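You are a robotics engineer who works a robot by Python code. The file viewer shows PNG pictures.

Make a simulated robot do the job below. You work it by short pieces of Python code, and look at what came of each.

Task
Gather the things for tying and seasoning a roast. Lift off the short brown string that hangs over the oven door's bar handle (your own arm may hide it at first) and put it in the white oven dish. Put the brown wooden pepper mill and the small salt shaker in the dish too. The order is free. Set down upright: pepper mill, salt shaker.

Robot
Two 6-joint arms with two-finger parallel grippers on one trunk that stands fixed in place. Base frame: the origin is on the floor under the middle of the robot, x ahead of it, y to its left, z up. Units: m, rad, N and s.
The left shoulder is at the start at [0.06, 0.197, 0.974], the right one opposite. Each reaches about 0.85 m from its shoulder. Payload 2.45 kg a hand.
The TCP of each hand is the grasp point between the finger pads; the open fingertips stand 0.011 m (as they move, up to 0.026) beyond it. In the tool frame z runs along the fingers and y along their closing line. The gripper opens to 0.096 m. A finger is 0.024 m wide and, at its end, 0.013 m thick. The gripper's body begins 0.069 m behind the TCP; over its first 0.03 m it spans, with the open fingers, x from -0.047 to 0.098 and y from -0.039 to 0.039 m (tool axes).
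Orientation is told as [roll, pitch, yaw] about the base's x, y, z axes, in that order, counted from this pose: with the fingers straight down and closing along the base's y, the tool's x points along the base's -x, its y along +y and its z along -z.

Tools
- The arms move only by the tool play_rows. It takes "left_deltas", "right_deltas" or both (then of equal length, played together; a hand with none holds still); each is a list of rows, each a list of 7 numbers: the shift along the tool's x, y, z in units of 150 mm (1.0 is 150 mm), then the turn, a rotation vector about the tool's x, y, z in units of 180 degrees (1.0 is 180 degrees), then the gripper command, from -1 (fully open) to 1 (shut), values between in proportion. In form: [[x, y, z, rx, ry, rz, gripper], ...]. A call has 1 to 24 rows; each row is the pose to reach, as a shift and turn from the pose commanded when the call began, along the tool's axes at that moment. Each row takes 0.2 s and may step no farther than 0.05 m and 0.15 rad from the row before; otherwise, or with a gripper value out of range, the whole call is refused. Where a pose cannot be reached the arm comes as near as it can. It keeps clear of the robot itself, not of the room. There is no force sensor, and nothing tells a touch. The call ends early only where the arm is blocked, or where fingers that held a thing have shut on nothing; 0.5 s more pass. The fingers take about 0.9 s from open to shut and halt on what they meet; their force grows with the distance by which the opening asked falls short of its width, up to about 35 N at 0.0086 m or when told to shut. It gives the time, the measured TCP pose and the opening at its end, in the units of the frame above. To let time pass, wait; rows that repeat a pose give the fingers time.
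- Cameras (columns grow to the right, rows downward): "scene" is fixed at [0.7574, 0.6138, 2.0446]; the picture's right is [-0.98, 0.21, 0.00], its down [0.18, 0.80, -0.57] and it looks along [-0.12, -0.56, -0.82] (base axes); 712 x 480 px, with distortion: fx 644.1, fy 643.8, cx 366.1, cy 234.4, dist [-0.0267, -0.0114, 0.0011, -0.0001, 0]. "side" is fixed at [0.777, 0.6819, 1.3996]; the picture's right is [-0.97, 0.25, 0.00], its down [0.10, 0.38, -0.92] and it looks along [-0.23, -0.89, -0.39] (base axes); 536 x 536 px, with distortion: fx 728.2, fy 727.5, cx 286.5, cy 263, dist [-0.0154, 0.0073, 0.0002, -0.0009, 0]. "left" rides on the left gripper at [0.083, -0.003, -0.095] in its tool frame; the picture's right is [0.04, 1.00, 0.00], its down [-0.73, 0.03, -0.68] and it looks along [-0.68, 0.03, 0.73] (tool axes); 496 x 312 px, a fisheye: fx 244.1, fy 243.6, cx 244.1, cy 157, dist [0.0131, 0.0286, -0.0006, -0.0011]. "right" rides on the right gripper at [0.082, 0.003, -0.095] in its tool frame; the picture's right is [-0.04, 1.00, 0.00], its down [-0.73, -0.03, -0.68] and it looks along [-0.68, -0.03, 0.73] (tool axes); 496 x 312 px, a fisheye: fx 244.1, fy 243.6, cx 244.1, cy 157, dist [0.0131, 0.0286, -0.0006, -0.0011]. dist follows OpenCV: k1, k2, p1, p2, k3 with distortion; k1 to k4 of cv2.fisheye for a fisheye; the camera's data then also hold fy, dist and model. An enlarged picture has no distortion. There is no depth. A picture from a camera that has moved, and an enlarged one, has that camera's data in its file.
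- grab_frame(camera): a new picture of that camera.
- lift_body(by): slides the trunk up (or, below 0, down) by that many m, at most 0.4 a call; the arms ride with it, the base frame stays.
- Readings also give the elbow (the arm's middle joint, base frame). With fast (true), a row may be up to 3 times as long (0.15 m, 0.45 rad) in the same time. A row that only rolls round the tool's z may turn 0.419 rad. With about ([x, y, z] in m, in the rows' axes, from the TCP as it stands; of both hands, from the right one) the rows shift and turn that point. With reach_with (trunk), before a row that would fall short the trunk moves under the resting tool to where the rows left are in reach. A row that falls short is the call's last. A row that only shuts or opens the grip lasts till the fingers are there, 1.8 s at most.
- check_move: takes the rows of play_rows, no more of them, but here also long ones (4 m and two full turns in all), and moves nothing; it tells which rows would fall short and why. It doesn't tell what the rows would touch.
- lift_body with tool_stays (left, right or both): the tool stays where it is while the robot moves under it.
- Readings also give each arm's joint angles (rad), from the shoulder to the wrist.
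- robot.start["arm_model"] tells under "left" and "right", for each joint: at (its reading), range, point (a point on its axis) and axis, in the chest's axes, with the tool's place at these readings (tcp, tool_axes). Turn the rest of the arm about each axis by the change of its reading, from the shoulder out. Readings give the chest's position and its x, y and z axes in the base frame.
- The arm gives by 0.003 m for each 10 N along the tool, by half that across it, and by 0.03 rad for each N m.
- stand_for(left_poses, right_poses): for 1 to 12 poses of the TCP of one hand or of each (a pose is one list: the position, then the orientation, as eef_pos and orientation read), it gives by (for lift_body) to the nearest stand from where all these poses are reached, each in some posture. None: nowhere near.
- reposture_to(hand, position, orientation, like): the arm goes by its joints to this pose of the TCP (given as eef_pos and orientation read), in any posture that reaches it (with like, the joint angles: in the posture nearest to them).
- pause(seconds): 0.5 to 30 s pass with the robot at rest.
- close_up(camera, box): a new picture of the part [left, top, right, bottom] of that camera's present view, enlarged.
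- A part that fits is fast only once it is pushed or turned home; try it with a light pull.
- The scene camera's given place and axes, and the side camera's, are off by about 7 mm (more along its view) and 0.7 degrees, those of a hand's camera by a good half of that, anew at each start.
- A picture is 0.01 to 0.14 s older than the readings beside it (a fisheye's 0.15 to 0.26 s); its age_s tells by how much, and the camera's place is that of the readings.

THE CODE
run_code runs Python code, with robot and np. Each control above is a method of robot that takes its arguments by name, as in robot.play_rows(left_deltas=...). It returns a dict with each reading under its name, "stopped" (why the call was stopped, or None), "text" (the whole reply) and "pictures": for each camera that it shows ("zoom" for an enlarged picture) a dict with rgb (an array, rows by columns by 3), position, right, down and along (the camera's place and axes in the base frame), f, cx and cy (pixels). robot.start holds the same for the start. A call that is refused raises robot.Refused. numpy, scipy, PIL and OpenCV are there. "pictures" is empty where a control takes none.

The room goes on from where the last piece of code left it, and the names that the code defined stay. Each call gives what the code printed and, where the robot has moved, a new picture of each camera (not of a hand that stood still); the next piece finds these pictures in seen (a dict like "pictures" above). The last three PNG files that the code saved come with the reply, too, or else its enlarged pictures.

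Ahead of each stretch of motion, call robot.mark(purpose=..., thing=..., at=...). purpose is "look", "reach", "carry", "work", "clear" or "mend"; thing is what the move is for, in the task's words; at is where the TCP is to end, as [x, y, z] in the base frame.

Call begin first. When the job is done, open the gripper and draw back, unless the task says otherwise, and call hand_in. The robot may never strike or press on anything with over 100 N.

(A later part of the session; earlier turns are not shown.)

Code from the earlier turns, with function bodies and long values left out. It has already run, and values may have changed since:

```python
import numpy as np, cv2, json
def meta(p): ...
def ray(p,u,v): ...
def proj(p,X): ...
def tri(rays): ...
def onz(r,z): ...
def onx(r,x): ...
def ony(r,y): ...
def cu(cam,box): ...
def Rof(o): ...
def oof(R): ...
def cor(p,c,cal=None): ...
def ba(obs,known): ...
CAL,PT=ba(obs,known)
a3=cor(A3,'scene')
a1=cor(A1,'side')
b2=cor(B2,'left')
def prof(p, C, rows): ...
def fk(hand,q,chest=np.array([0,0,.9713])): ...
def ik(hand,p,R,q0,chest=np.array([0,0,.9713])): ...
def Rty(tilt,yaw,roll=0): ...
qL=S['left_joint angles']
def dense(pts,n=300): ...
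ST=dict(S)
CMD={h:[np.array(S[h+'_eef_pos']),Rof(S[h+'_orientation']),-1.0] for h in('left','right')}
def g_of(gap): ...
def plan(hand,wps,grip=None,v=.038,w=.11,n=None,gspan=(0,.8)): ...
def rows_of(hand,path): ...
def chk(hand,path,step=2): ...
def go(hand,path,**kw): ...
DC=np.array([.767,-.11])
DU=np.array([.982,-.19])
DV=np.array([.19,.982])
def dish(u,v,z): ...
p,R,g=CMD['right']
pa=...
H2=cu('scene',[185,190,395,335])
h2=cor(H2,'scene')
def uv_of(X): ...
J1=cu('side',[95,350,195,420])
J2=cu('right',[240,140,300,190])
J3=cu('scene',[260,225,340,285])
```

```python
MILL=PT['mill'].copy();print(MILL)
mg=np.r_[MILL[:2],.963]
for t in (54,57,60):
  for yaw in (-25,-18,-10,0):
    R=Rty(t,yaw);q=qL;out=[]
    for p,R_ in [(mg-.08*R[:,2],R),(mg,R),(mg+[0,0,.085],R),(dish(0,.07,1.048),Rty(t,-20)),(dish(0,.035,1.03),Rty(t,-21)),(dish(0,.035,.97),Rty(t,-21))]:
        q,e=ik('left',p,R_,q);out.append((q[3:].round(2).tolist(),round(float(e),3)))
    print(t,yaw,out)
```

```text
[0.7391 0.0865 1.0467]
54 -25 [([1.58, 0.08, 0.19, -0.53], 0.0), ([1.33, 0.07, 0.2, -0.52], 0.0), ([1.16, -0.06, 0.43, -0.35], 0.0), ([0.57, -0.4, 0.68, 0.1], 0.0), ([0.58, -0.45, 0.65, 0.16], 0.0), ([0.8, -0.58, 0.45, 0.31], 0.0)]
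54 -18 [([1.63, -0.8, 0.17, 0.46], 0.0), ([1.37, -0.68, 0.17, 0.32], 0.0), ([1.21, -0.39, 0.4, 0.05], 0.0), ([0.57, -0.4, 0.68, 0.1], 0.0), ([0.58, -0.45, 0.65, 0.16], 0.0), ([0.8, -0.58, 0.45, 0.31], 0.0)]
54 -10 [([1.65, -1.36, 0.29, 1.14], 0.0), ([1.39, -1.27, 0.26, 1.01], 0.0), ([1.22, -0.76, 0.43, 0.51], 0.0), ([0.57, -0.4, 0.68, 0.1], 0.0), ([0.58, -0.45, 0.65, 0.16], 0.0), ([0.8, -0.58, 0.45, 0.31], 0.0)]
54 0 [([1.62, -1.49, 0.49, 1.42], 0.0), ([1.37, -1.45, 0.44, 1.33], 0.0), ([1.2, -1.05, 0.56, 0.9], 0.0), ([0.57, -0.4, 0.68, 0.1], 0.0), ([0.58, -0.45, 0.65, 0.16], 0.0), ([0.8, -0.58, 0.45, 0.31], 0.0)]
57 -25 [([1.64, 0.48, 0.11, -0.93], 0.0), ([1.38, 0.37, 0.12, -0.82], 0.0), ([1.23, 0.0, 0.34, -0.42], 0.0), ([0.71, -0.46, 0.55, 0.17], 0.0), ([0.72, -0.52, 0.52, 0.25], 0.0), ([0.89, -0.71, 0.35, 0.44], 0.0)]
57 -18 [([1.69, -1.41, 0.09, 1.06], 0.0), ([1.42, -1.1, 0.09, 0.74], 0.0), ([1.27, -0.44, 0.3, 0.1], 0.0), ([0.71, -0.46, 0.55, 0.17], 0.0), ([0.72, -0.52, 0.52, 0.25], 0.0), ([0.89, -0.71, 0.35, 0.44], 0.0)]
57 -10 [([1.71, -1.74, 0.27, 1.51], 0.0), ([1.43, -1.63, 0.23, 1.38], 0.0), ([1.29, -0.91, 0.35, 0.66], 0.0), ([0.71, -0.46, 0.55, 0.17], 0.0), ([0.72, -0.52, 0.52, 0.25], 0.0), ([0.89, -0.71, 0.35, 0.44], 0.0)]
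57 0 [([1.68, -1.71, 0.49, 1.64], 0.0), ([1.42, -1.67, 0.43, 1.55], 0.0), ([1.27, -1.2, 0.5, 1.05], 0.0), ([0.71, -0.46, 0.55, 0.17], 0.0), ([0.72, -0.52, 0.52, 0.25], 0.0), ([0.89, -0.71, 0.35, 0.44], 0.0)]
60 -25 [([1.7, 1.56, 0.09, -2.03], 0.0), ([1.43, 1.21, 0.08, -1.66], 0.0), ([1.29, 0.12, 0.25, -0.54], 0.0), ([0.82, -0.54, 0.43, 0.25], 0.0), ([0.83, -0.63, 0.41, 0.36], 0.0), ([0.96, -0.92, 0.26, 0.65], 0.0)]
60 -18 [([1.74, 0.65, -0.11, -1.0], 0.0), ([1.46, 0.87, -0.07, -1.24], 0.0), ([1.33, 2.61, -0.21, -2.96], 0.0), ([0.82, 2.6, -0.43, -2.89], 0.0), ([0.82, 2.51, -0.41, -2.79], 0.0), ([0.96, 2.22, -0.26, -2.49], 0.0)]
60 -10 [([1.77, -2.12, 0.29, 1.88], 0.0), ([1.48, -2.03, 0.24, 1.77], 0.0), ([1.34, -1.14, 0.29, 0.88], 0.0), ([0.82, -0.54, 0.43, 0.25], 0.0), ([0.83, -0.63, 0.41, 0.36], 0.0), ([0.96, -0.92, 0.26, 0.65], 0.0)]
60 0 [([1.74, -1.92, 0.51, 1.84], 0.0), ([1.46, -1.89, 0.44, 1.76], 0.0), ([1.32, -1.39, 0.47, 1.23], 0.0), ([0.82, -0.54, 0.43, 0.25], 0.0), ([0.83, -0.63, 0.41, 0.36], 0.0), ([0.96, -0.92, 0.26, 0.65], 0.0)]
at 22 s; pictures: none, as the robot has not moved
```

```python
RM=Rty(53,-20)
robot.mark(purpose='reach',thing='brown wooden pepper mill',at=[float(a) for a in mg])
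pa=plan('left',[([.60,.115,1.085],Rty(33,-12)),(mg-.075*RM[:,2],RM)],v=.038)
for p,R,g in pa[::2]: print('cam',p+R@[.1,0,-.1])
chk('left',pa,3)
r=go('left',pa)
H1=cu('side',[60,300,300,536]);H2=cu('left',[110,20,390,290])
```

```text
cam [0.3942 0.1082 1.2699]
cam [0.4063 0.1193 1.2322]
cam [0.4299 0.1319 1.1783]
cam [0.4626 0.1432 1.118 ]
cam [0.5055 0.1514 1.0513]
cam [0.5477 0.1547 0.9931]
0 [0.496 0.107 1.171] q [-0.48  0.63  0.66 -0.34  1.98  0.36] e 0.0 elb [0.26 0.18 1.24] wr [0.492 0.108 1.393]
3 [0.54  0.113 1.137] q [-0.45  0.47  1.07 -0.4   1.49  0.31] e 0.0 elb [0.22 0.22 1.27] wr [0.48 0.12 1.35]
6 [0.598 0.115 1.087] q [-0.36  0.41  1.4  -0.47  0.92  0.26] e 0.0 elb [0.21 0.24 1.27] wr [0.482 0.139 1.274]
9 [0.664 0.11  1.026] q [-0.22  0.49  1.57 -0.52  0.34  0.18] e 0.0 elb [0.24 0.25 1.25] wr [0.506 0.162 1.172]
11 [0.683 0.107 1.008] q [-0.18  0.54  1.58 -0.49  0.19  0.11] e 0.0 elb [0.26 0.25 1.24] wr [0.516 0.168 1.141]
every row is in reach
t 25.7 left [0.6826, 0.1071, 1.0116] cmd [0.6828 0.107  1.0081] rot err [0.0044 0.0016 0.0059] gap 0.0961 q [-0.19, 0.539, 0.0, 1.58, -0.513, 0.202, 0.143] chest [0.0003, -0.0003, 0.9713]
at 26 s; pictures: scene, left, side, 062_zoom.png, 063_zoom.png
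```

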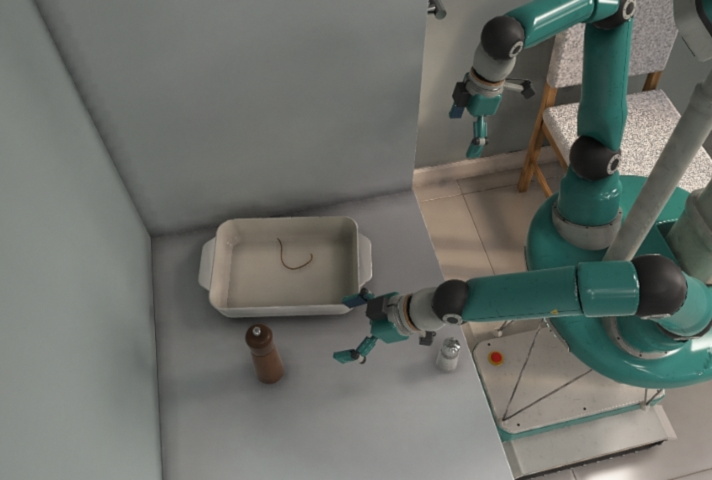

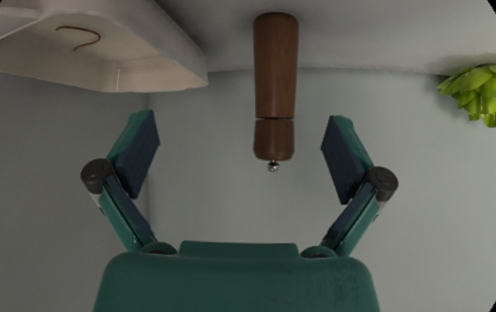

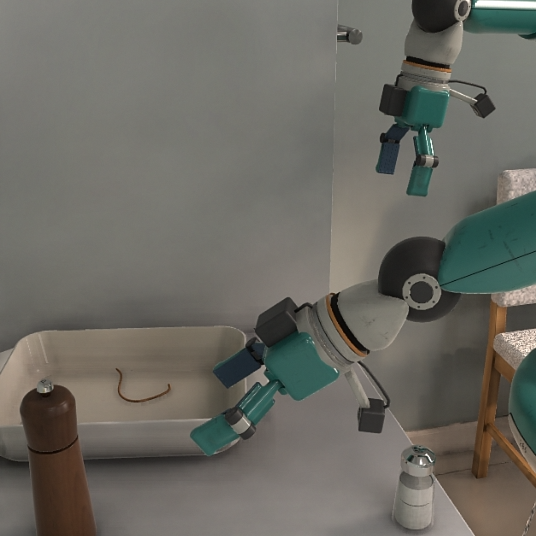

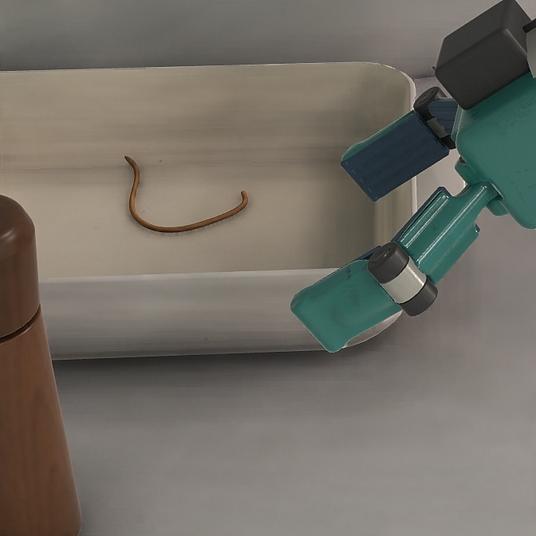

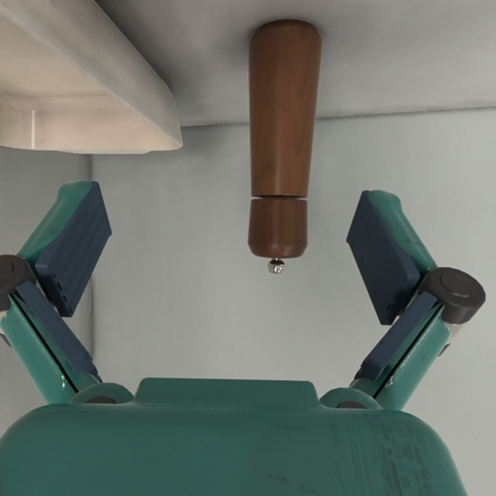

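```python
K1=cu('side',[0,360,176,536]);K2=cu('scene',[215,310,335,392]);K3=cu('left',[190,5,360,180])
n=robot.grab_frame(camera='side');print(n.get('time'))
d=np.abs(n['pictures']['side']['rgb'].astype(int)-seen['side']['rgb'].astype(int))[370:536,0:120].mean();print(d)
print(tri([ray(cor(seen['scene'],'scene'),256,330),ray(cor(seen['side'],'side'),44,382),ray(cor(H2,'left'),276,273)]))
```

```text
None
0.8078145917001339
(array([0.8363, 0.0932, 1.0454]), [0.0015872230219694157, 0.0003645567423004161, 0.0018607196548919647])
at 26 s; pictures: 065_zoom.png, 066_zoom.png, 067_zoom.png
```

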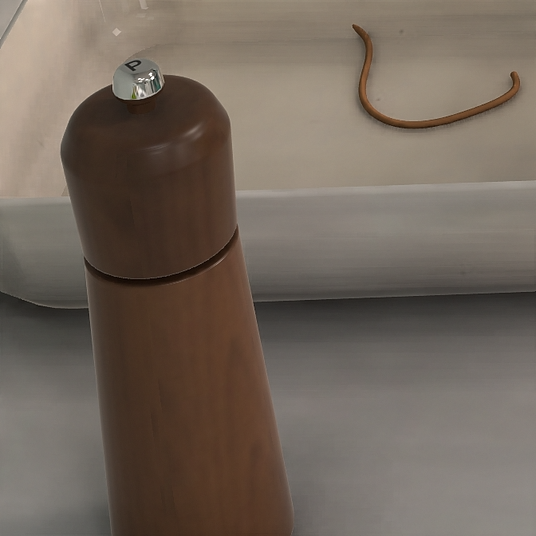

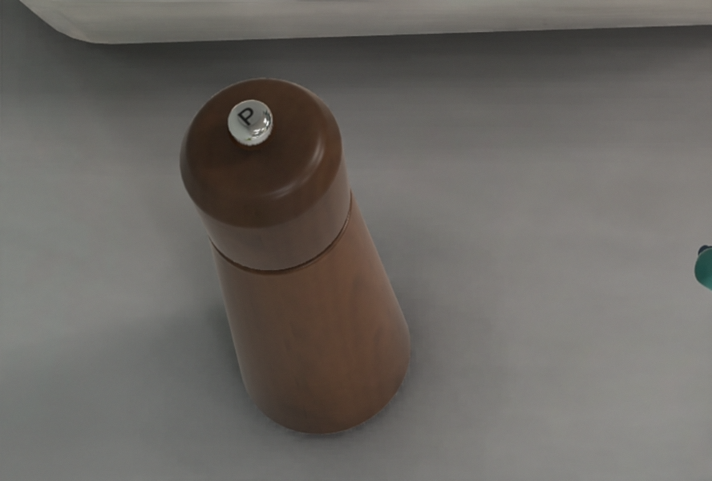

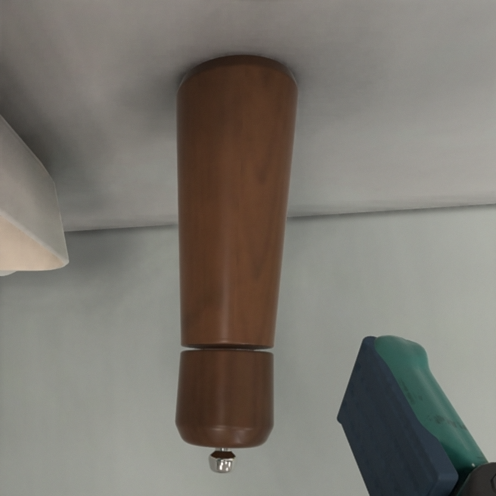

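```python
k1=cor(K1,'side');k2=cor(K2,'scene');k3=cor(K3,'left')
print(tri([ray(k1,134,65),ray(k2,247,116)]))
X,e=tri([ray(k1,134,65),ray(k2,247,116),ray(k3,221,472)]);print(X,e)
print('groove',onx(ray(k3,228,348),X[0]),'base',onx(ray(k3,238,95),X[0]))
prof(k3,X,[(177,100,298,90),(181,345,275,346),(176,420,274,424)])
MILL=X;mg=np.r_[MILL[:2],.961]
for t in (54,56,58):
    R=Rty(t,-14);q=ST['left_joint angles'];out=[]
    for p,R_ in [(mg-.07*R[:,2],R),(mg,R),(mg+[-.008,0,.05],R),(mg+[-.02,-.02,.087],R),(dish(0,.07,1.048),Rty(t,-20)),(dish(0,.035,1.03),Rty(t,-21)),(dish(0,.035,.97),Rty(t,-21))]:
        q,e=ik('left',p,R_,q);out.append((q[3:].round(2).tolist(),round(float(e),3)))
    print(t,out)
```

```text
(array([0.8362, 0.0957, 1.0473]), [0.0003140689558172247, 0.00031406895581731844])
[0.8362 0.0927 1.0455] [0.0006079593770916822, 0.0017477776980323527, 0.0018203730079407589]
groove [0.8362 0.0922 0.9856] base [0.8362 0.0923 0.8696]
[0.0286 0.8722 0.0266 0.8696]
[0.0233 0.9847 0.0217 0.9844]
[0.0246 1.0212 0.0229 1.0215]
54 [([1.05, -0.44, 0.38, 0.1], 0.0), ([0.53, -0.27, 0.56, -0.09], 0.0), ([0.42, -0.26, 0.69, -0.1], 0.0), ([0.34, -0.3, 0.79, -0.06], 0.0), ([0.57, -0.4, 0.68, 0.1], 0.0), ([0.58, -0.45, 0.65, 0.16], 0.0), ([0.8, -0.58, 0.45, 0.31], 0.0)]
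56 [([1.11, -0.5, 0.3, 0.16], 0.0), ([0.63, -0.3, 0.46, -0.06], 0.0), ([0.57, -0.29, 0.57, -0.07], 0.0), ([0.53, -0.33, 0.65, -0.01], 0.0), ([0.67, -0.44, 0.59, 0.14], 0.0), ([0.68, -0.5, 0.56, 0.22], 0.0), ([0.86, -0.66, 0.38, 0.39], 0.0)]
58 [([1.17, -0.59, 0.23, 0.25], 0.0), ([0.71, -0.32, 0.38, -0.04], 0.0), ([0.66, -0.31, 0.48, -0.05], 0.0), ([0.64, -0.36, 0.55, 0.02], 0.0), ([0.75, -0.49, 0.51, 0.19], 0.0), ([0.76, -0.55, 0.48, 0.28], 0.0), ([0.92, -0.77, 0.32, 0.5], 0.0)]
at 26 s; pictures: none, as the robot has not moved
```

```python
RM=Rty(55,-14);mg=np.array([.8362,.093,.961])
robot.mark(purpose='reach',thing='brown wooden pepper mill',at=[float(a) for a in mg])
pa=plan('left',[(mg-.065*RM[:,2],RM)],v=.034)
r=go('left',pa)
K1=cu('side',[0,330,206,536]);K2=cu('scene',[215,290,365,392]);K3=cu('left',[130,0,360,230])
```

```text
t 27.3 left [0.7849, 0.107, 1.0003] cmd [0.7845 0.1059 0.9983] rot err [-0.0042  0.002   0.0018] gap 0.0961 q [-0.173, 0.855, 0.0, 1.061, -0.438, 0.347, 0.101] chest [0.0003, -0.0003, 0.9713]
at 27 s; pictures: scene, left, side, 070_zoom.png, 071_zoom.png, 072_zoom.png
```

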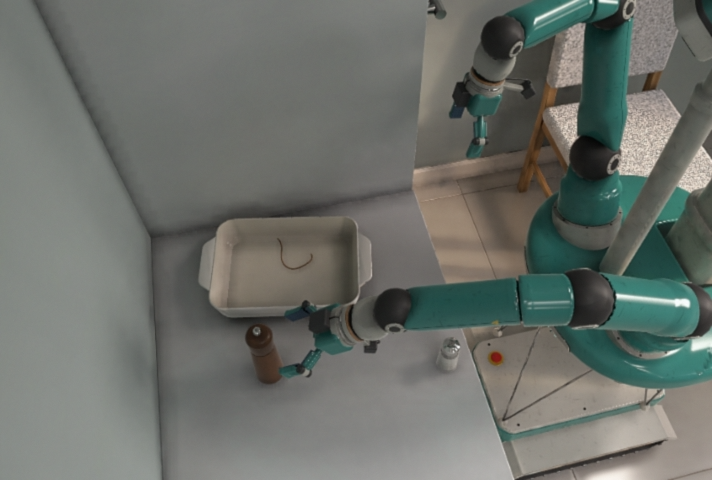

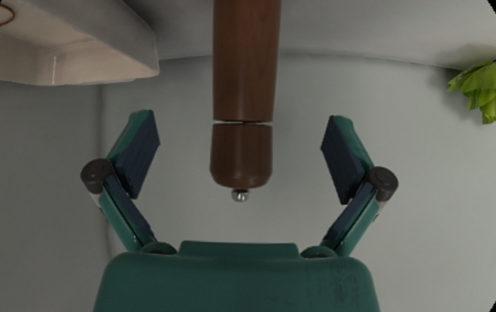

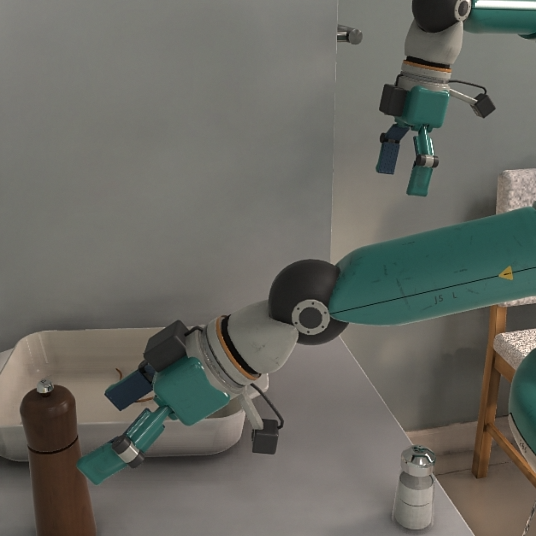

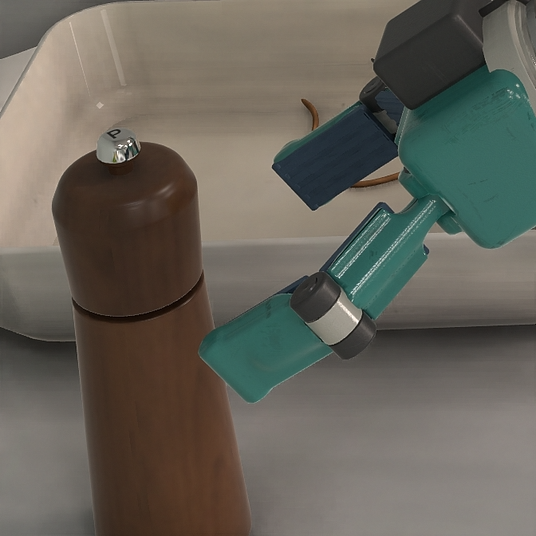

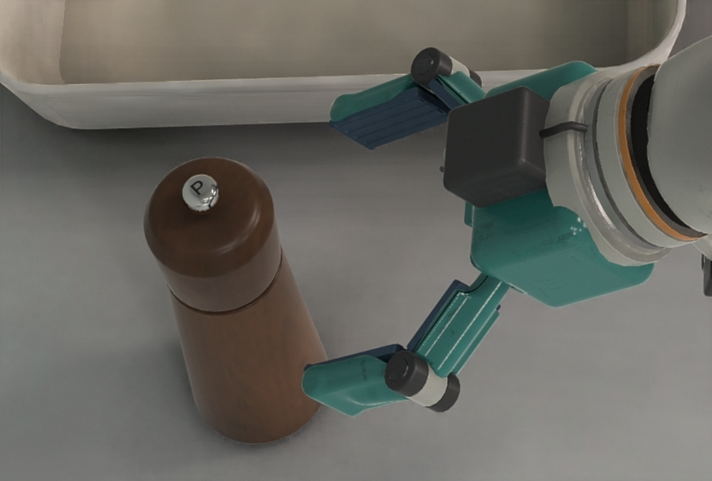

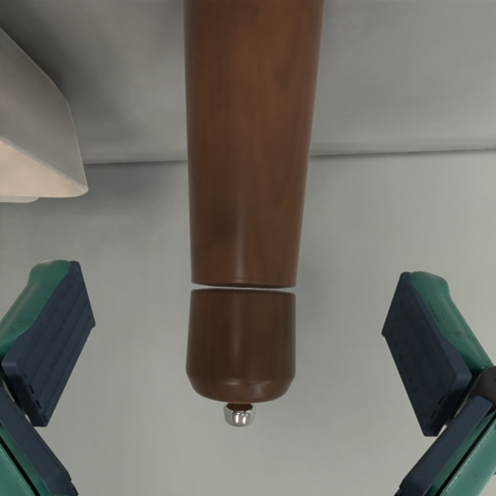

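```python
k3=cor(K3,'left')
gx=onx(ray(k3,244,287),.8362);print(gx,onx(ray(k3,239,426),.8362))
assert abs(gx[1]-.093)<.004
mg=np.array([.8362,gx[1],.961])
pa=plan('left',[(mg,RM)],v=.022,grip=g_of(.075))
pa.append((mg,RM,1.0))
r=go('left',pa)
K1=cu('side',[0,330,206,536])
```

```text
[0.8362 0.0935 0.9861] [0.8362 0.0935 1.0471]
t 29.9 left [0.836, 0.0938, 0.963] cmd [0.8362 0.0935 0.961 ] rot err [0.0027 0.0013 0.0006] gap 0.048 q [-0.157, 1.147, 0.0, 0.6, -0.284, 0.501, -0.079] chest [0.0006, -0.0003, 0.9713]
at 30 s; pictures: scene, left, side, 075_zoom.png
```

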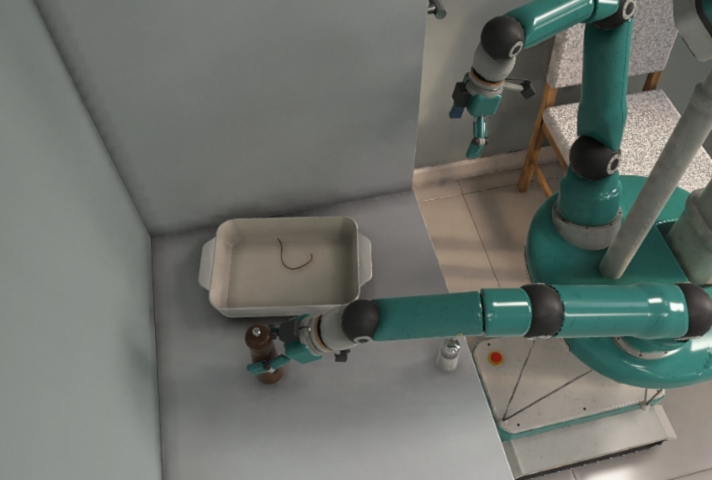

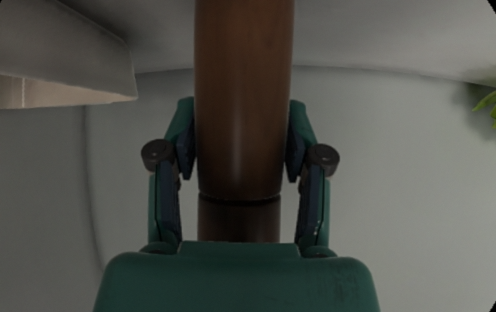

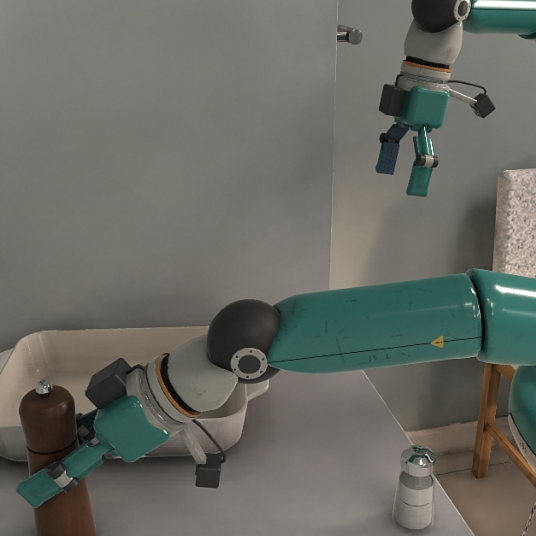

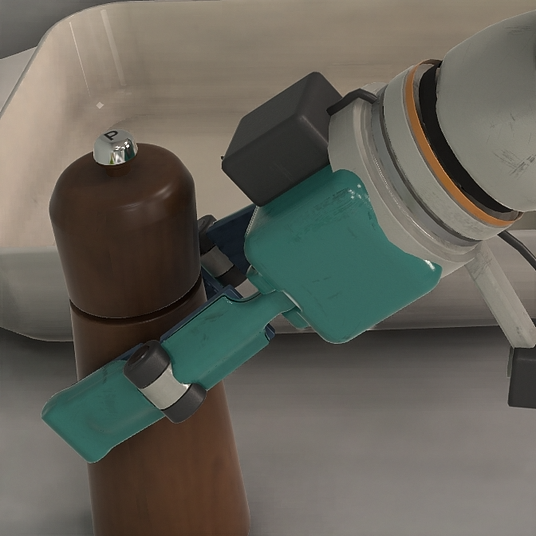

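```python
RP=Rty(55,-21);mp=dish(.004,.035,.967)
robot.mark(purpose='carry',thing='brown wooden pepper mill',at=[float(a) for a in mp])
pa=plan('left',[([.828,.09,1.012],RM),(dish(.01,.15,1.05),Rty(55,-16)),(dish(.004,.07,1.048),Rty(55,-20)),(dish(.004,.036,1.022),RP),(mp+[0,0,.022],RP)],v=.028)
chk('left',pa,2)
```

```text
0 [0.836 0.093 0.965] q [-0.16  1.15  0.59 -0.28  0.51 -0.08] e 0.0 elb [0.38 0.18 1.09] wr [0.66  0.137 1.092]
2 [0.829 0.091 1.008] q [-0.19  1.12  0.51 -0.28  0.62 -0.08] e 0.0 elb [0.37 0.18 1.1 ] wr [0.653 0.135 1.135]
4 [0.813 0.057 1.044] q [-0.26  1.08  0.52 -0.33  0.67 -0.01] e 0.0 elb [0.36 0.16 1.12] wr [0.638 0.105 1.171]
6 [0.796 0.007 1.05 ] q [-0.34  1.06  0.59 -0.38  0.65  0.06] e 0.0 elb [0.35 0.15 1.13] wr [0.623 0.061 1.177]
8 [ 0.783 -0.046  1.047] q [-0.41  1.1   0.56 -0.41  0.66  0.1 ] e 0.0 elb [0.35 0.12 1.13] wr [0.613 0.017 1.174]
10 [ 0.778 -0.076  1.01 ] q [-0.43  1.12  0.68 -0.49  0.55  0.22] e 0.0 elb [0.35 0.11 1.12] wr [ 0.608 -0.011  1.137]
12 [ 0.778 -0.076  0.989] q [-0.42  1.12  0.75 -0.54  0.48  0.27] e 0.0 elb [0.35 0.11 1.12] wr [ 0.608 -0.011  1.116]
every row is in reach
at 30 s; pictures: scene, side
```

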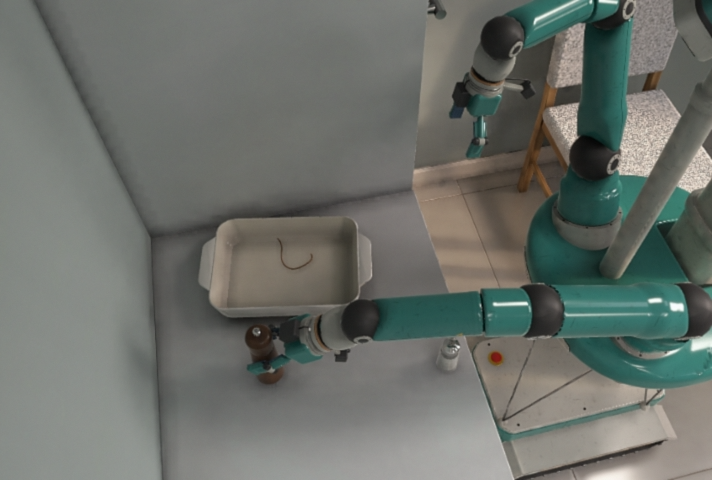

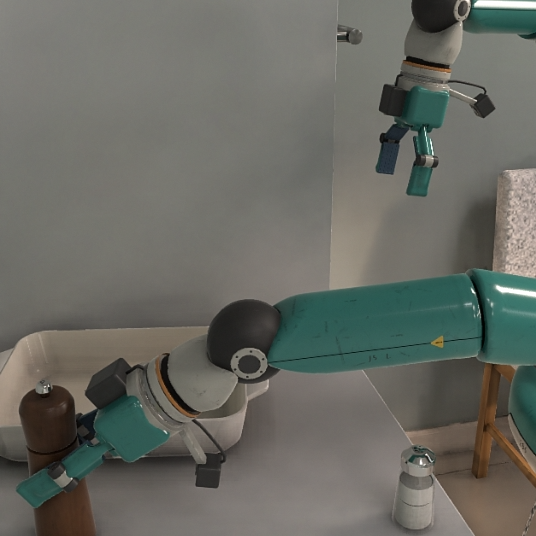

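```python
GM=(np.array(ST['left_eef_pos']),Rof(ST['left_orientation']))
r=go('left',pa)
K1=cu('side',[0,235,240,475]);K2=cu('scene',[185,200,395,340]);K3=cu('right',[225,120,345,230])
```

```text
t 32.8 left [0.7802, -0.0759, 0.9909] cmd [ 0.7776 -0.0764  0.989 ] rot err [-0.0025 -0.0002  0.0002] gap 0.048 q [-0.421, 1.127, 0.0, 0.721, -0.524, 0.497, 0.248] chest [0.0006, -0.0003, 0.9713]
at 33 s; pictures: scene, left, side, 080_zoom.png, 081_zoom.png, 082_zoom.png
```

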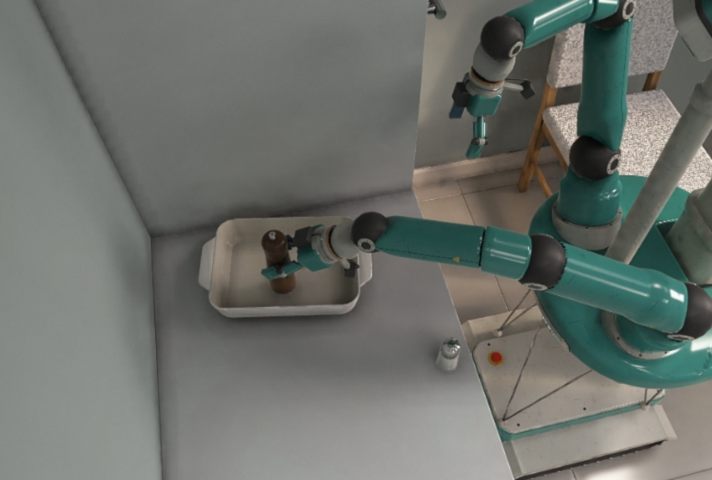

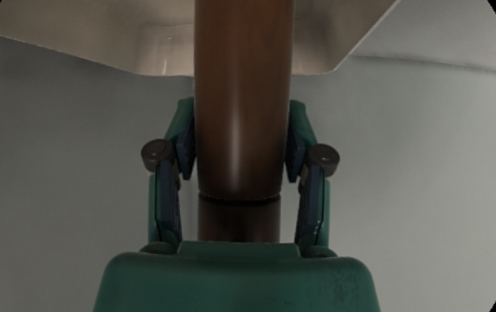

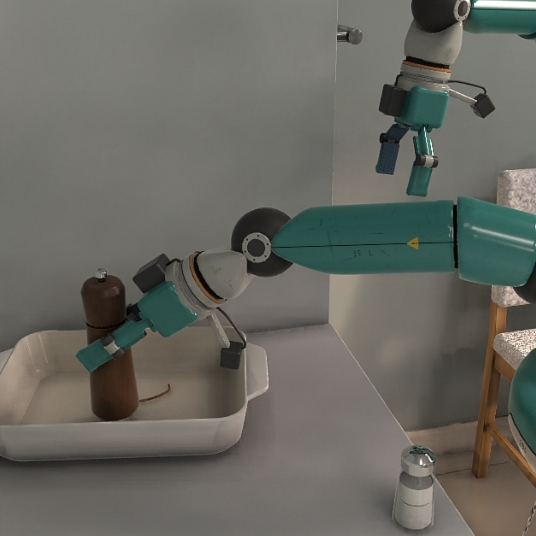

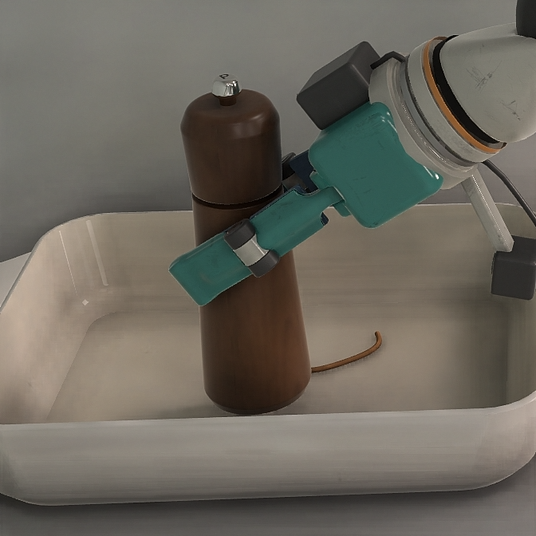

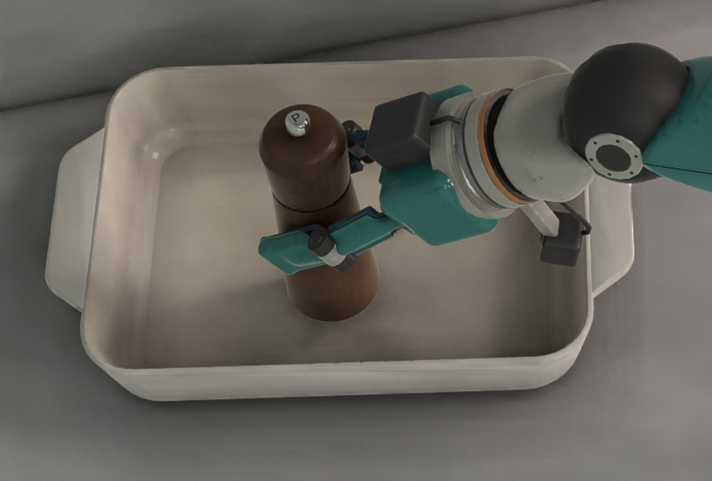

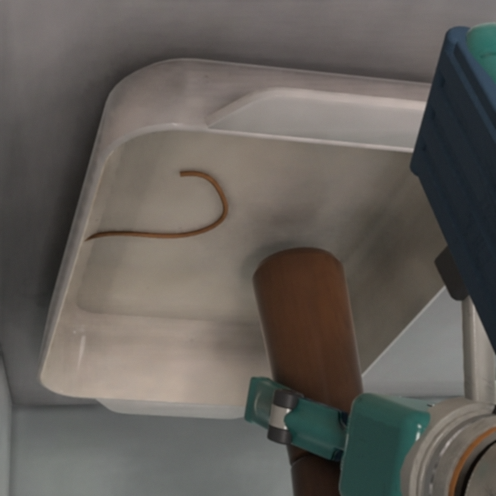

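```python
k1=cor(K1,'side');k2=cor(K2,'scene');k3=cor(K3,'right');j1=cor(J1,'side');j2=cor(J2,'right');j3=cor(J3,'scene')
print('string end',tri([ray(k1,378,333),ray(k3,181,174),ray(j3,446,231)]))
print('speck',tri([ray(j1,156,310),ray(j2,254,294),ray(j3,236,285)]))
print('mill top',tri([ray(k1,224,77),ray(k2,296,118)]))
print('cam low',tri([ray(k1,493,293),ray(k2,540,260)]))
print('counter from mill base', [ (onz(ray(a1,280,520),z)-PT['mill'])[:2] for z in (.861,.863,.865)],[ (onz(ray(b2,251,96),z)-PT['mill'])[:2] for z in (.861,.863,.865)],[ (onz(ray(a3,430,451),z)-PT['mill'])[:2] for z in (.861,.863,.865)])
```

```text
string end (array([ 0.7108, -0.1496,  0.8728]), [0.0007856308510433862, 0.0010830549045227453, 0.00032429036416369223])
speck (array([ 0.7689, -0.1469,  0.8705]), [0.0004981038946306979, 0.0010910553785269676, 0.0006407805678527217])
mill top (array([ 0.7812, -0.0745,  1.0769]), [0.0002756055528517975, 0.00027560555285169026])
cam low (array([ 0.6605, -0.0238,  0.9663]), [0.00028689195920580593, 0.00028689195920569057])
counter from mill base [array([0.004 , 0.0212]), array([0.0041, 0.0233]), array([0.0042, 0.0255])] [array([-0.0209, -0.0006]), array([-0.0224, -0.0005]), array([-0.0239, -0.0004])] [array([0.0055, 0.0225]), array([0.0055, 0.0234]), array([0.0055, 0.0242])]
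at 33 s; pictures: none, as the robot has not moved
```

```python
mp=np.r_[mp[:2],.9648]
r=go('left',plan('left',[(mp,RP)],v=.012))
K1=cu('side',[0,235,240,475]);K2=cu('scene',[185,200,395,340]);K3=cu('right',[265,155,325,210])
```

```text
t 34.0 left [0.7785, -0.075, 0.9684] cmd [ 0.7776 -0.0764  0.9648] rot err [-0.0043 -0.0048 -0.0048] gap 0.048 q [-0.407, 1.124, 0.0, 0.812, -0.604, 0.412, 0.33] chest [0.0003, -0.0004, 0.9714]
at 34 s; pictures: scene, left, side, 085_zoom.png, 086_zoom.png, 087_zoom.png
```

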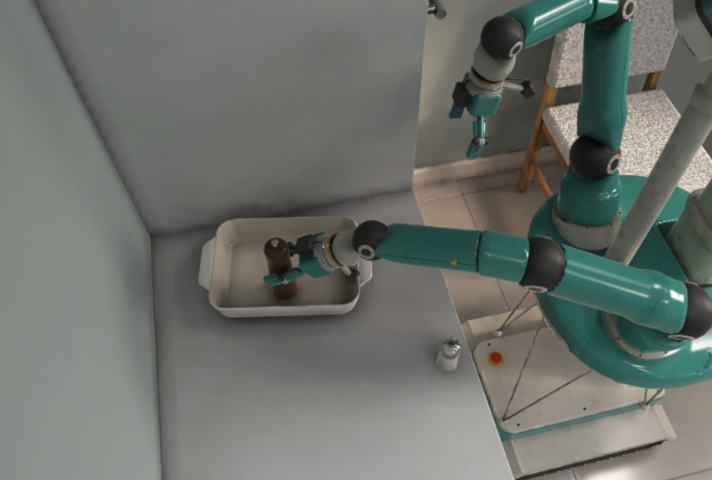

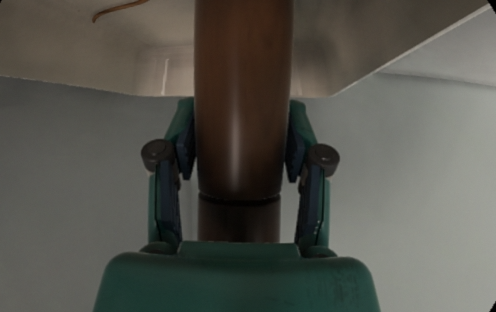

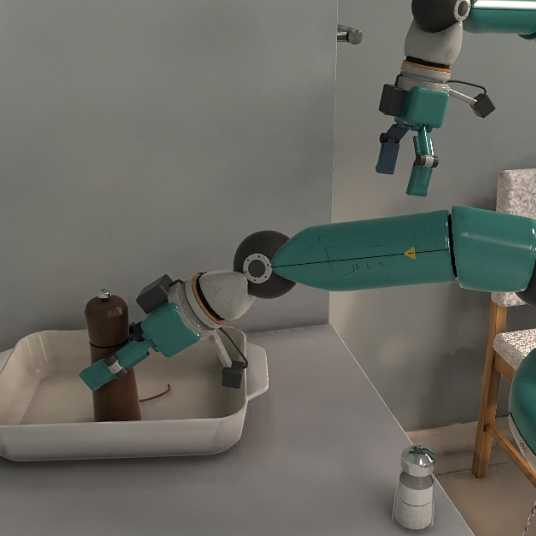

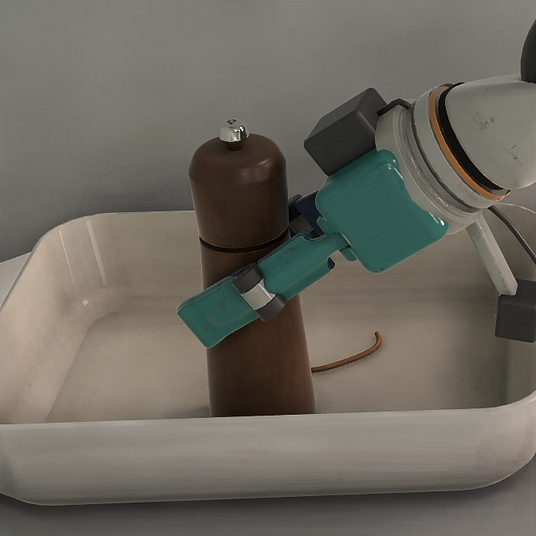

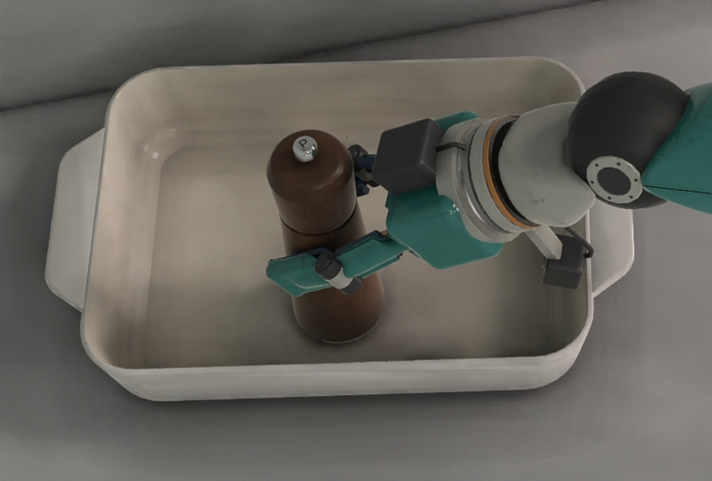

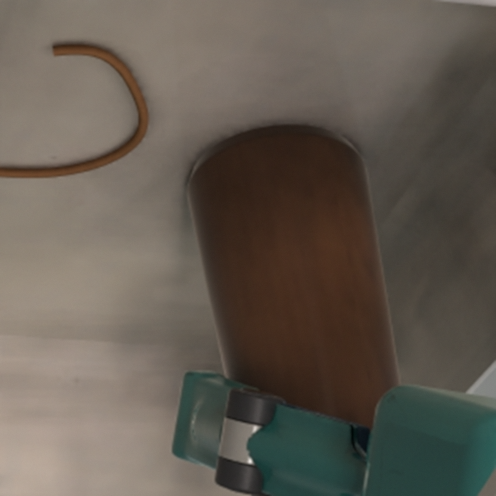

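```python
robot.mark(purpose='clear',thing='brown wooden pepper mill',at=[float(a) for a in mp-.08*RP[:,2]])
r=go('left',[(mp,RP,g_of(.085))])
K1=cu('side',[0,235,240,475]);K2=cu('scene',[400,300,500,380]);K3=cu('side',[360,430,470,536])
RS=Rty(32,-14);sg=np.array([.4973,.1544,.929])
pa=plan('left',[(mp-.08*RP[:,2]+[0,0,.005],RP),([.58,.06,1.045],Rty(41,-17)),([.48,.148,1.025],Rty(33,-14)),(sg-.068*RS[:,2],RS)],v=.038)
for p,R,g in pa: print(p.round(3),'cam',(p+R@[.1,0,-.1]).round(3),'ltip',(p+R@[.012,.05,.02]).round(3))
chk('left',pa,3)
```

```text
t 35.0 left [0.7778, -0.0761, 0.9658] cmd [ 0.7776 -0.0764  0.9648] rot err [-0.0027 -0.0023 -0.0019] gap 0.0845 q [-0.407, 1.126, 0.0, 0.815, -0.606, 0.41, 0.335] chest [0.0005, -0.0003, 0.9713]
[ 0.774 -0.076  0.968] cam [ 0.644 -0.026  0.944] ltip [ 0.801 -0.032  0.947]
[ 0.759 -0.071  0.984] cam [ 0.629 -0.021  0.96 ] ltip [ 0.786 -0.028  0.963]
[ 0.733 -0.061  1.006] cam [ 0.603 -0.011  0.982] ltip [ 0.76  -0.018  0.985]
[ 0.704 -0.046  1.02 ] cam [0.574 0.004 0.996] ltip [ 0.731 -0.003  0.999]
[ 0.676 -0.026  1.029] cam [0.545 0.022 1.01 ] ltip [0.702 0.017 1.008]
[ 0.65  -0.004  1.036] cam [0.517 0.043 1.025] ltip [0.673 0.041 1.014]
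[0.624 0.02  1.041] cam [0.49  0.065 1.038] ltip [0.645 0.066 1.019]
[0.598 0.044 1.044] cam [0.463 0.087 1.05 ] ltip [0.617 0.091 1.022]
[0.571 0.068 1.045] cam [0.436 0.108 1.057] ltip [0.589 0.115 1.022]
[0.544 0.091 1.043] cam [0.409 0.129 1.06 ] ltip [0.56  0.139 1.02 ]
[0.518 0.115 1.038] cam [0.383 0.151 1.061] ltip [0.532 0.163 1.015]
[0.492 0.138 1.031] cam [0.357 0.172 1.058] ltip [0.505 0.186 1.007]
[0.471 0.156 1.011] cam [0.337 0.189 1.042] ltip [0.483 0.204 0.988]
[0.464 0.162 0.991] cam [0.33  0.195 1.023] ltip [0.476 0.21  0.968]
[0.462 0.163 0.987] cam [0.329 0.196 1.018] ltip [0.475 0.212 0.963]
0 [ 0.774 -0.076  0.968] q [-0.41  1.11  0.84 -0.62  0.41  0.35] e 0.0 elb [0.35 0.12 1.13] wr [ 0.605 -0.011  1.095]
3 [ 0.704 -0.046  1.02 ] q [-0.45  0.78  1.3  -0.9   0.34  0.67] e 0.0 elb [0.3  0.16 1.21] wr [0.535 0.019 1.148]
6 [0.624 0.02  1.041] q [-0.44  0.5   1.6  -0.76  0.47  0.57] e 0.0 elb [0.23 0.22 1.26] wr [0.472 0.071 1.195]
9 [0.544 0.091 1.043] q [-0.4   0.25  1.83 -0.64  0.59  0.46] e 0.0 elb [0.17 0.26 1.28] wr [0.413 0.128 1.218]
12 [0.471 0.156 1.011] q [-0.29  0.04  2.1  -0.6   0.59  0.38] e 0.0 elb [0.11 0.3  1.29] wr [0.355 0.185 1.198]
14 [0.462 0.163 0.987] q [-0.25  0.04  2.18 -0.64  0.51  0.41] e 0.0 elb [0.11 0.3  1.29] wr [0.348 0.192 1.175]
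every row is in reach
at 35 s; pictures: scene, left, side, 090_zoom.png, 091_zoom.png, 092_zoom.png
```

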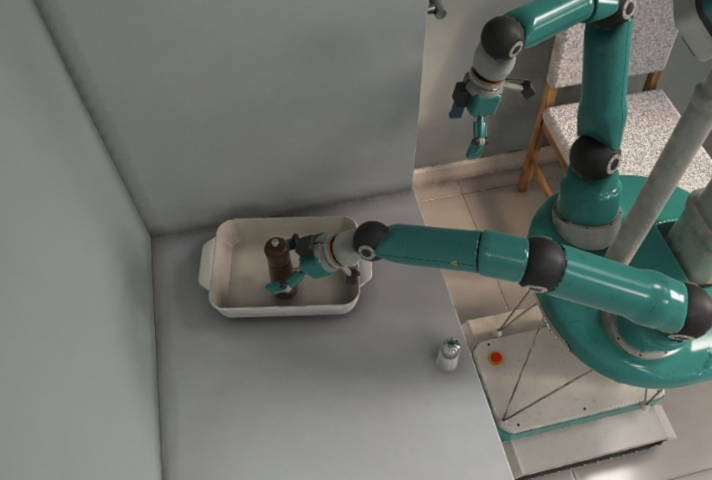

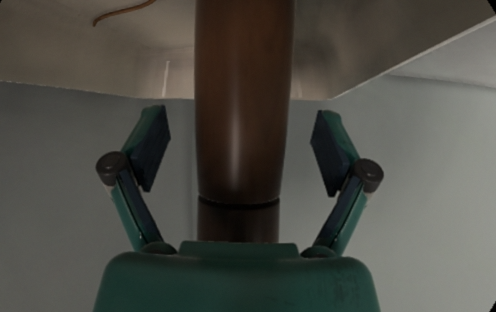

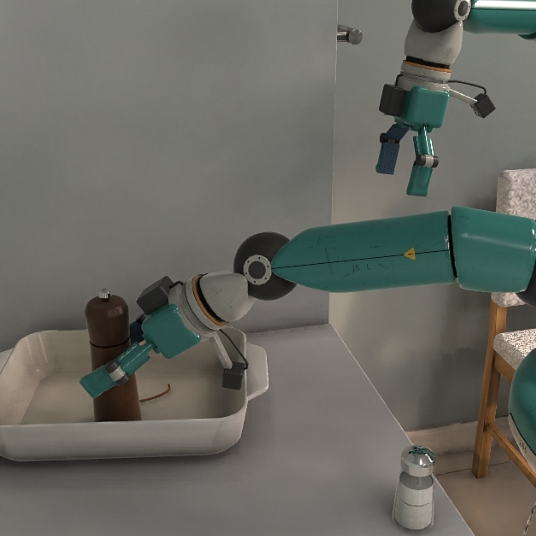

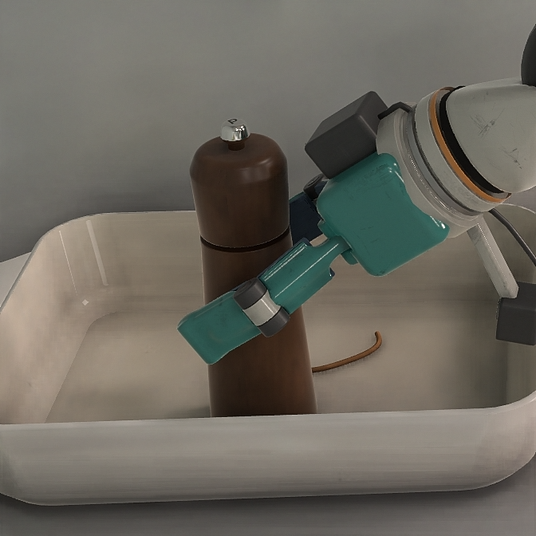

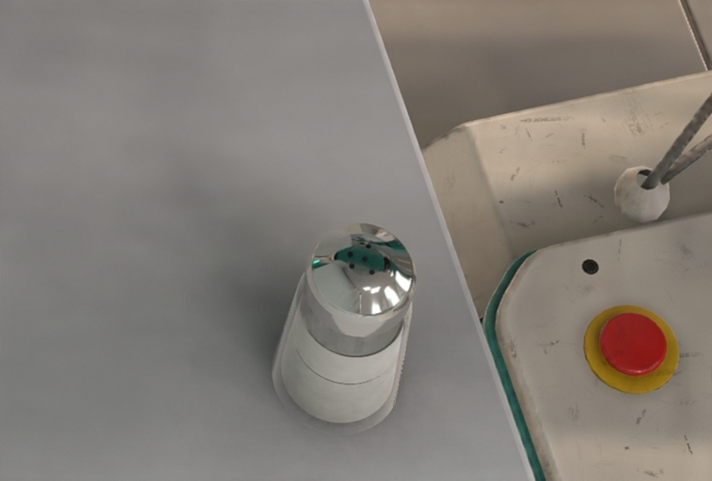

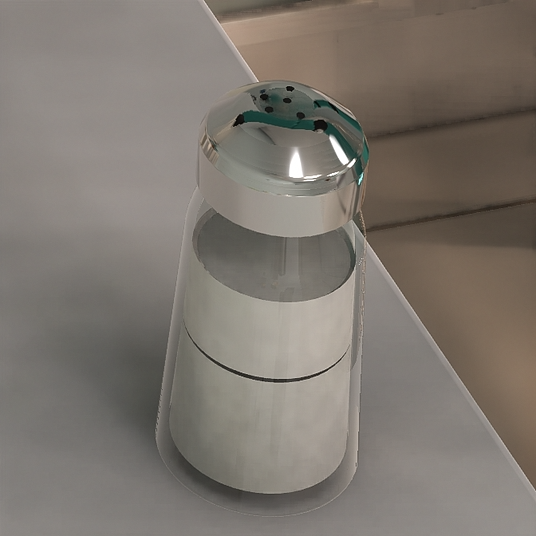

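```python
robot.mark(purpose='reach',thing='small salt shaker',at=[float(a) for a in sg])
r=go('left',pa)
K1=cu('side',[330,330,536,536]);K2=cu('scene',[185,200,500,400]);K3=cu('left',[130,0,360,230])
```

```text
t 38.3 left [0.4622, 0.1653, 0.989] cmd [0.4623 0.1631 0.9867] rot err [-0.0033 -0.0028  0.0038] gap 0.0845 q [-0.25, 0.035, 0.0, 2.182, -0.639, 0.511, 0.412] chest [0.0001, -0.0003, 0.9713]
at 38 s; pictures: scene, left, side, 096_zoom.png, 097_zoom.png, 098_zoom.png
```

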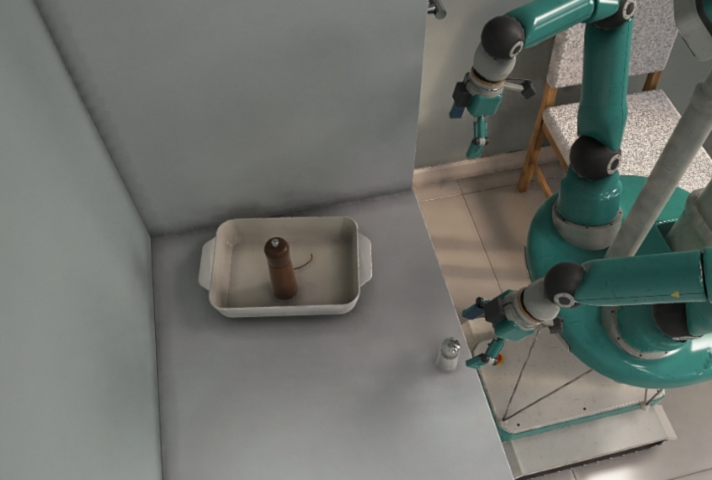

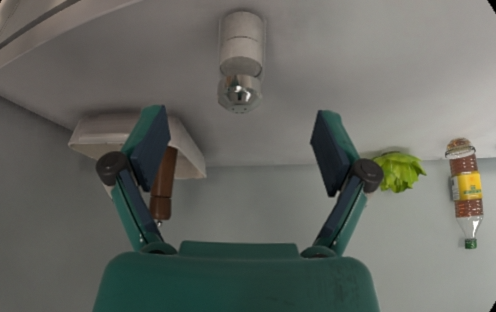

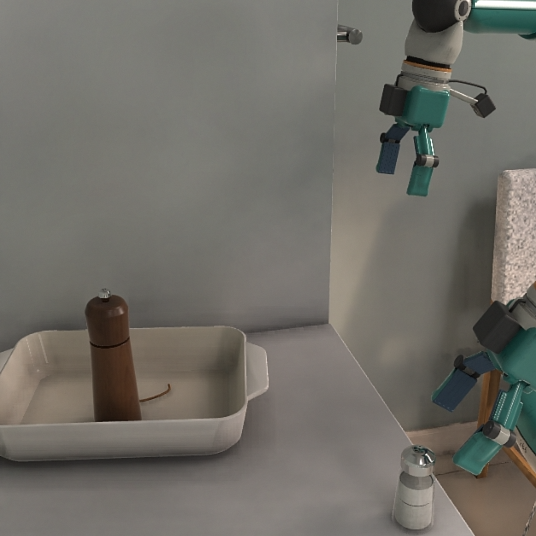

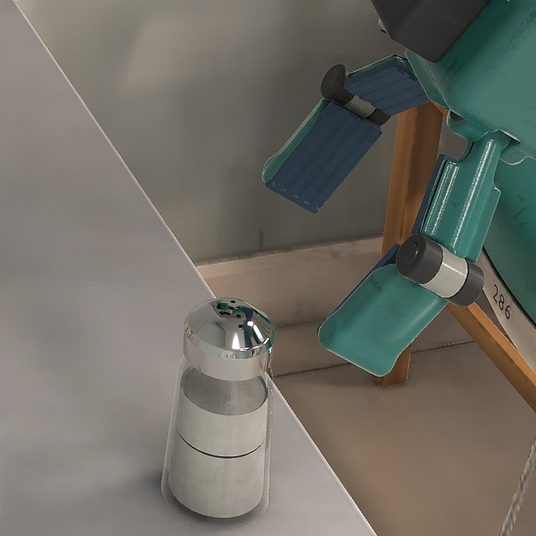

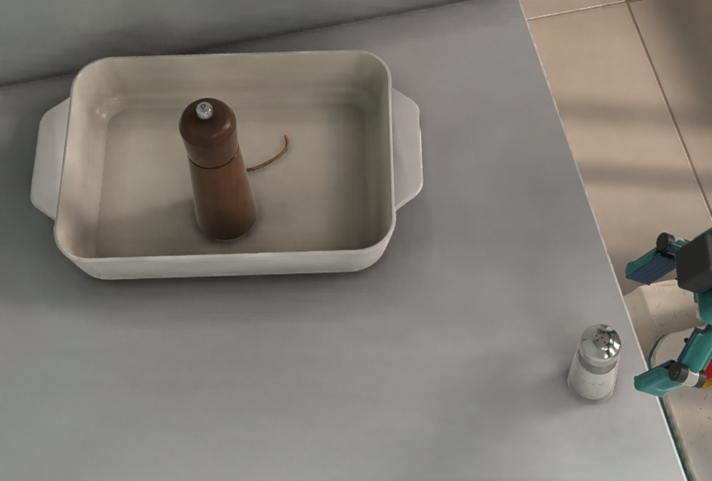

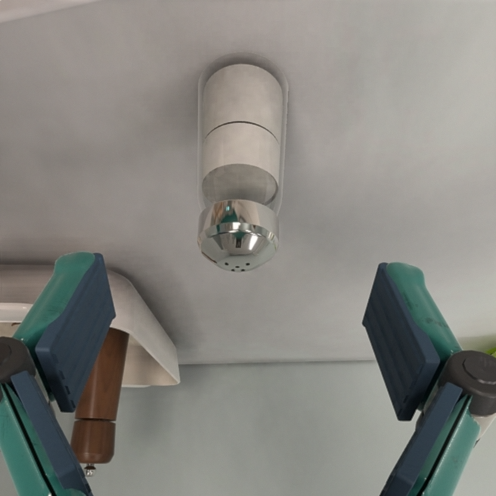

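```python
X,e=tri([ray(cor(K1,'side'),231,309),ray(cor(K3,'left'),237,266)]);print(X,e)
assert np.linalg.norm(X[:2]-sg[:2])<.005
sg=np.r_[(X[:2]+sg[:2])/2,.928]
pa=plan('left',[(sg,RS)],v=.022,grip=g_of(.065))
pa.append((sg,RS,g_of(.030)))
r=go('left',pa)
K1=cu('side',[330,330,536,536])
```

```text
[0.4961 0.1531 0.9528] [0.00013021876822604298, 0.00013021876822606084]
t 41.1 left [0.4969, 0.155, 0.9287] cmd [0.4967 0.1538 0.928 ] rot err [-0.0039 -0.0016  0.0032] gap 0.0385 q [-0.19, 0.227, 0.0, 2.18, -0.895, 0.344, 0.651] chest [0.0002, -0.0003, 0.9713]
at 41 s; pictures: scene, left, side, 101_zoom.png
```

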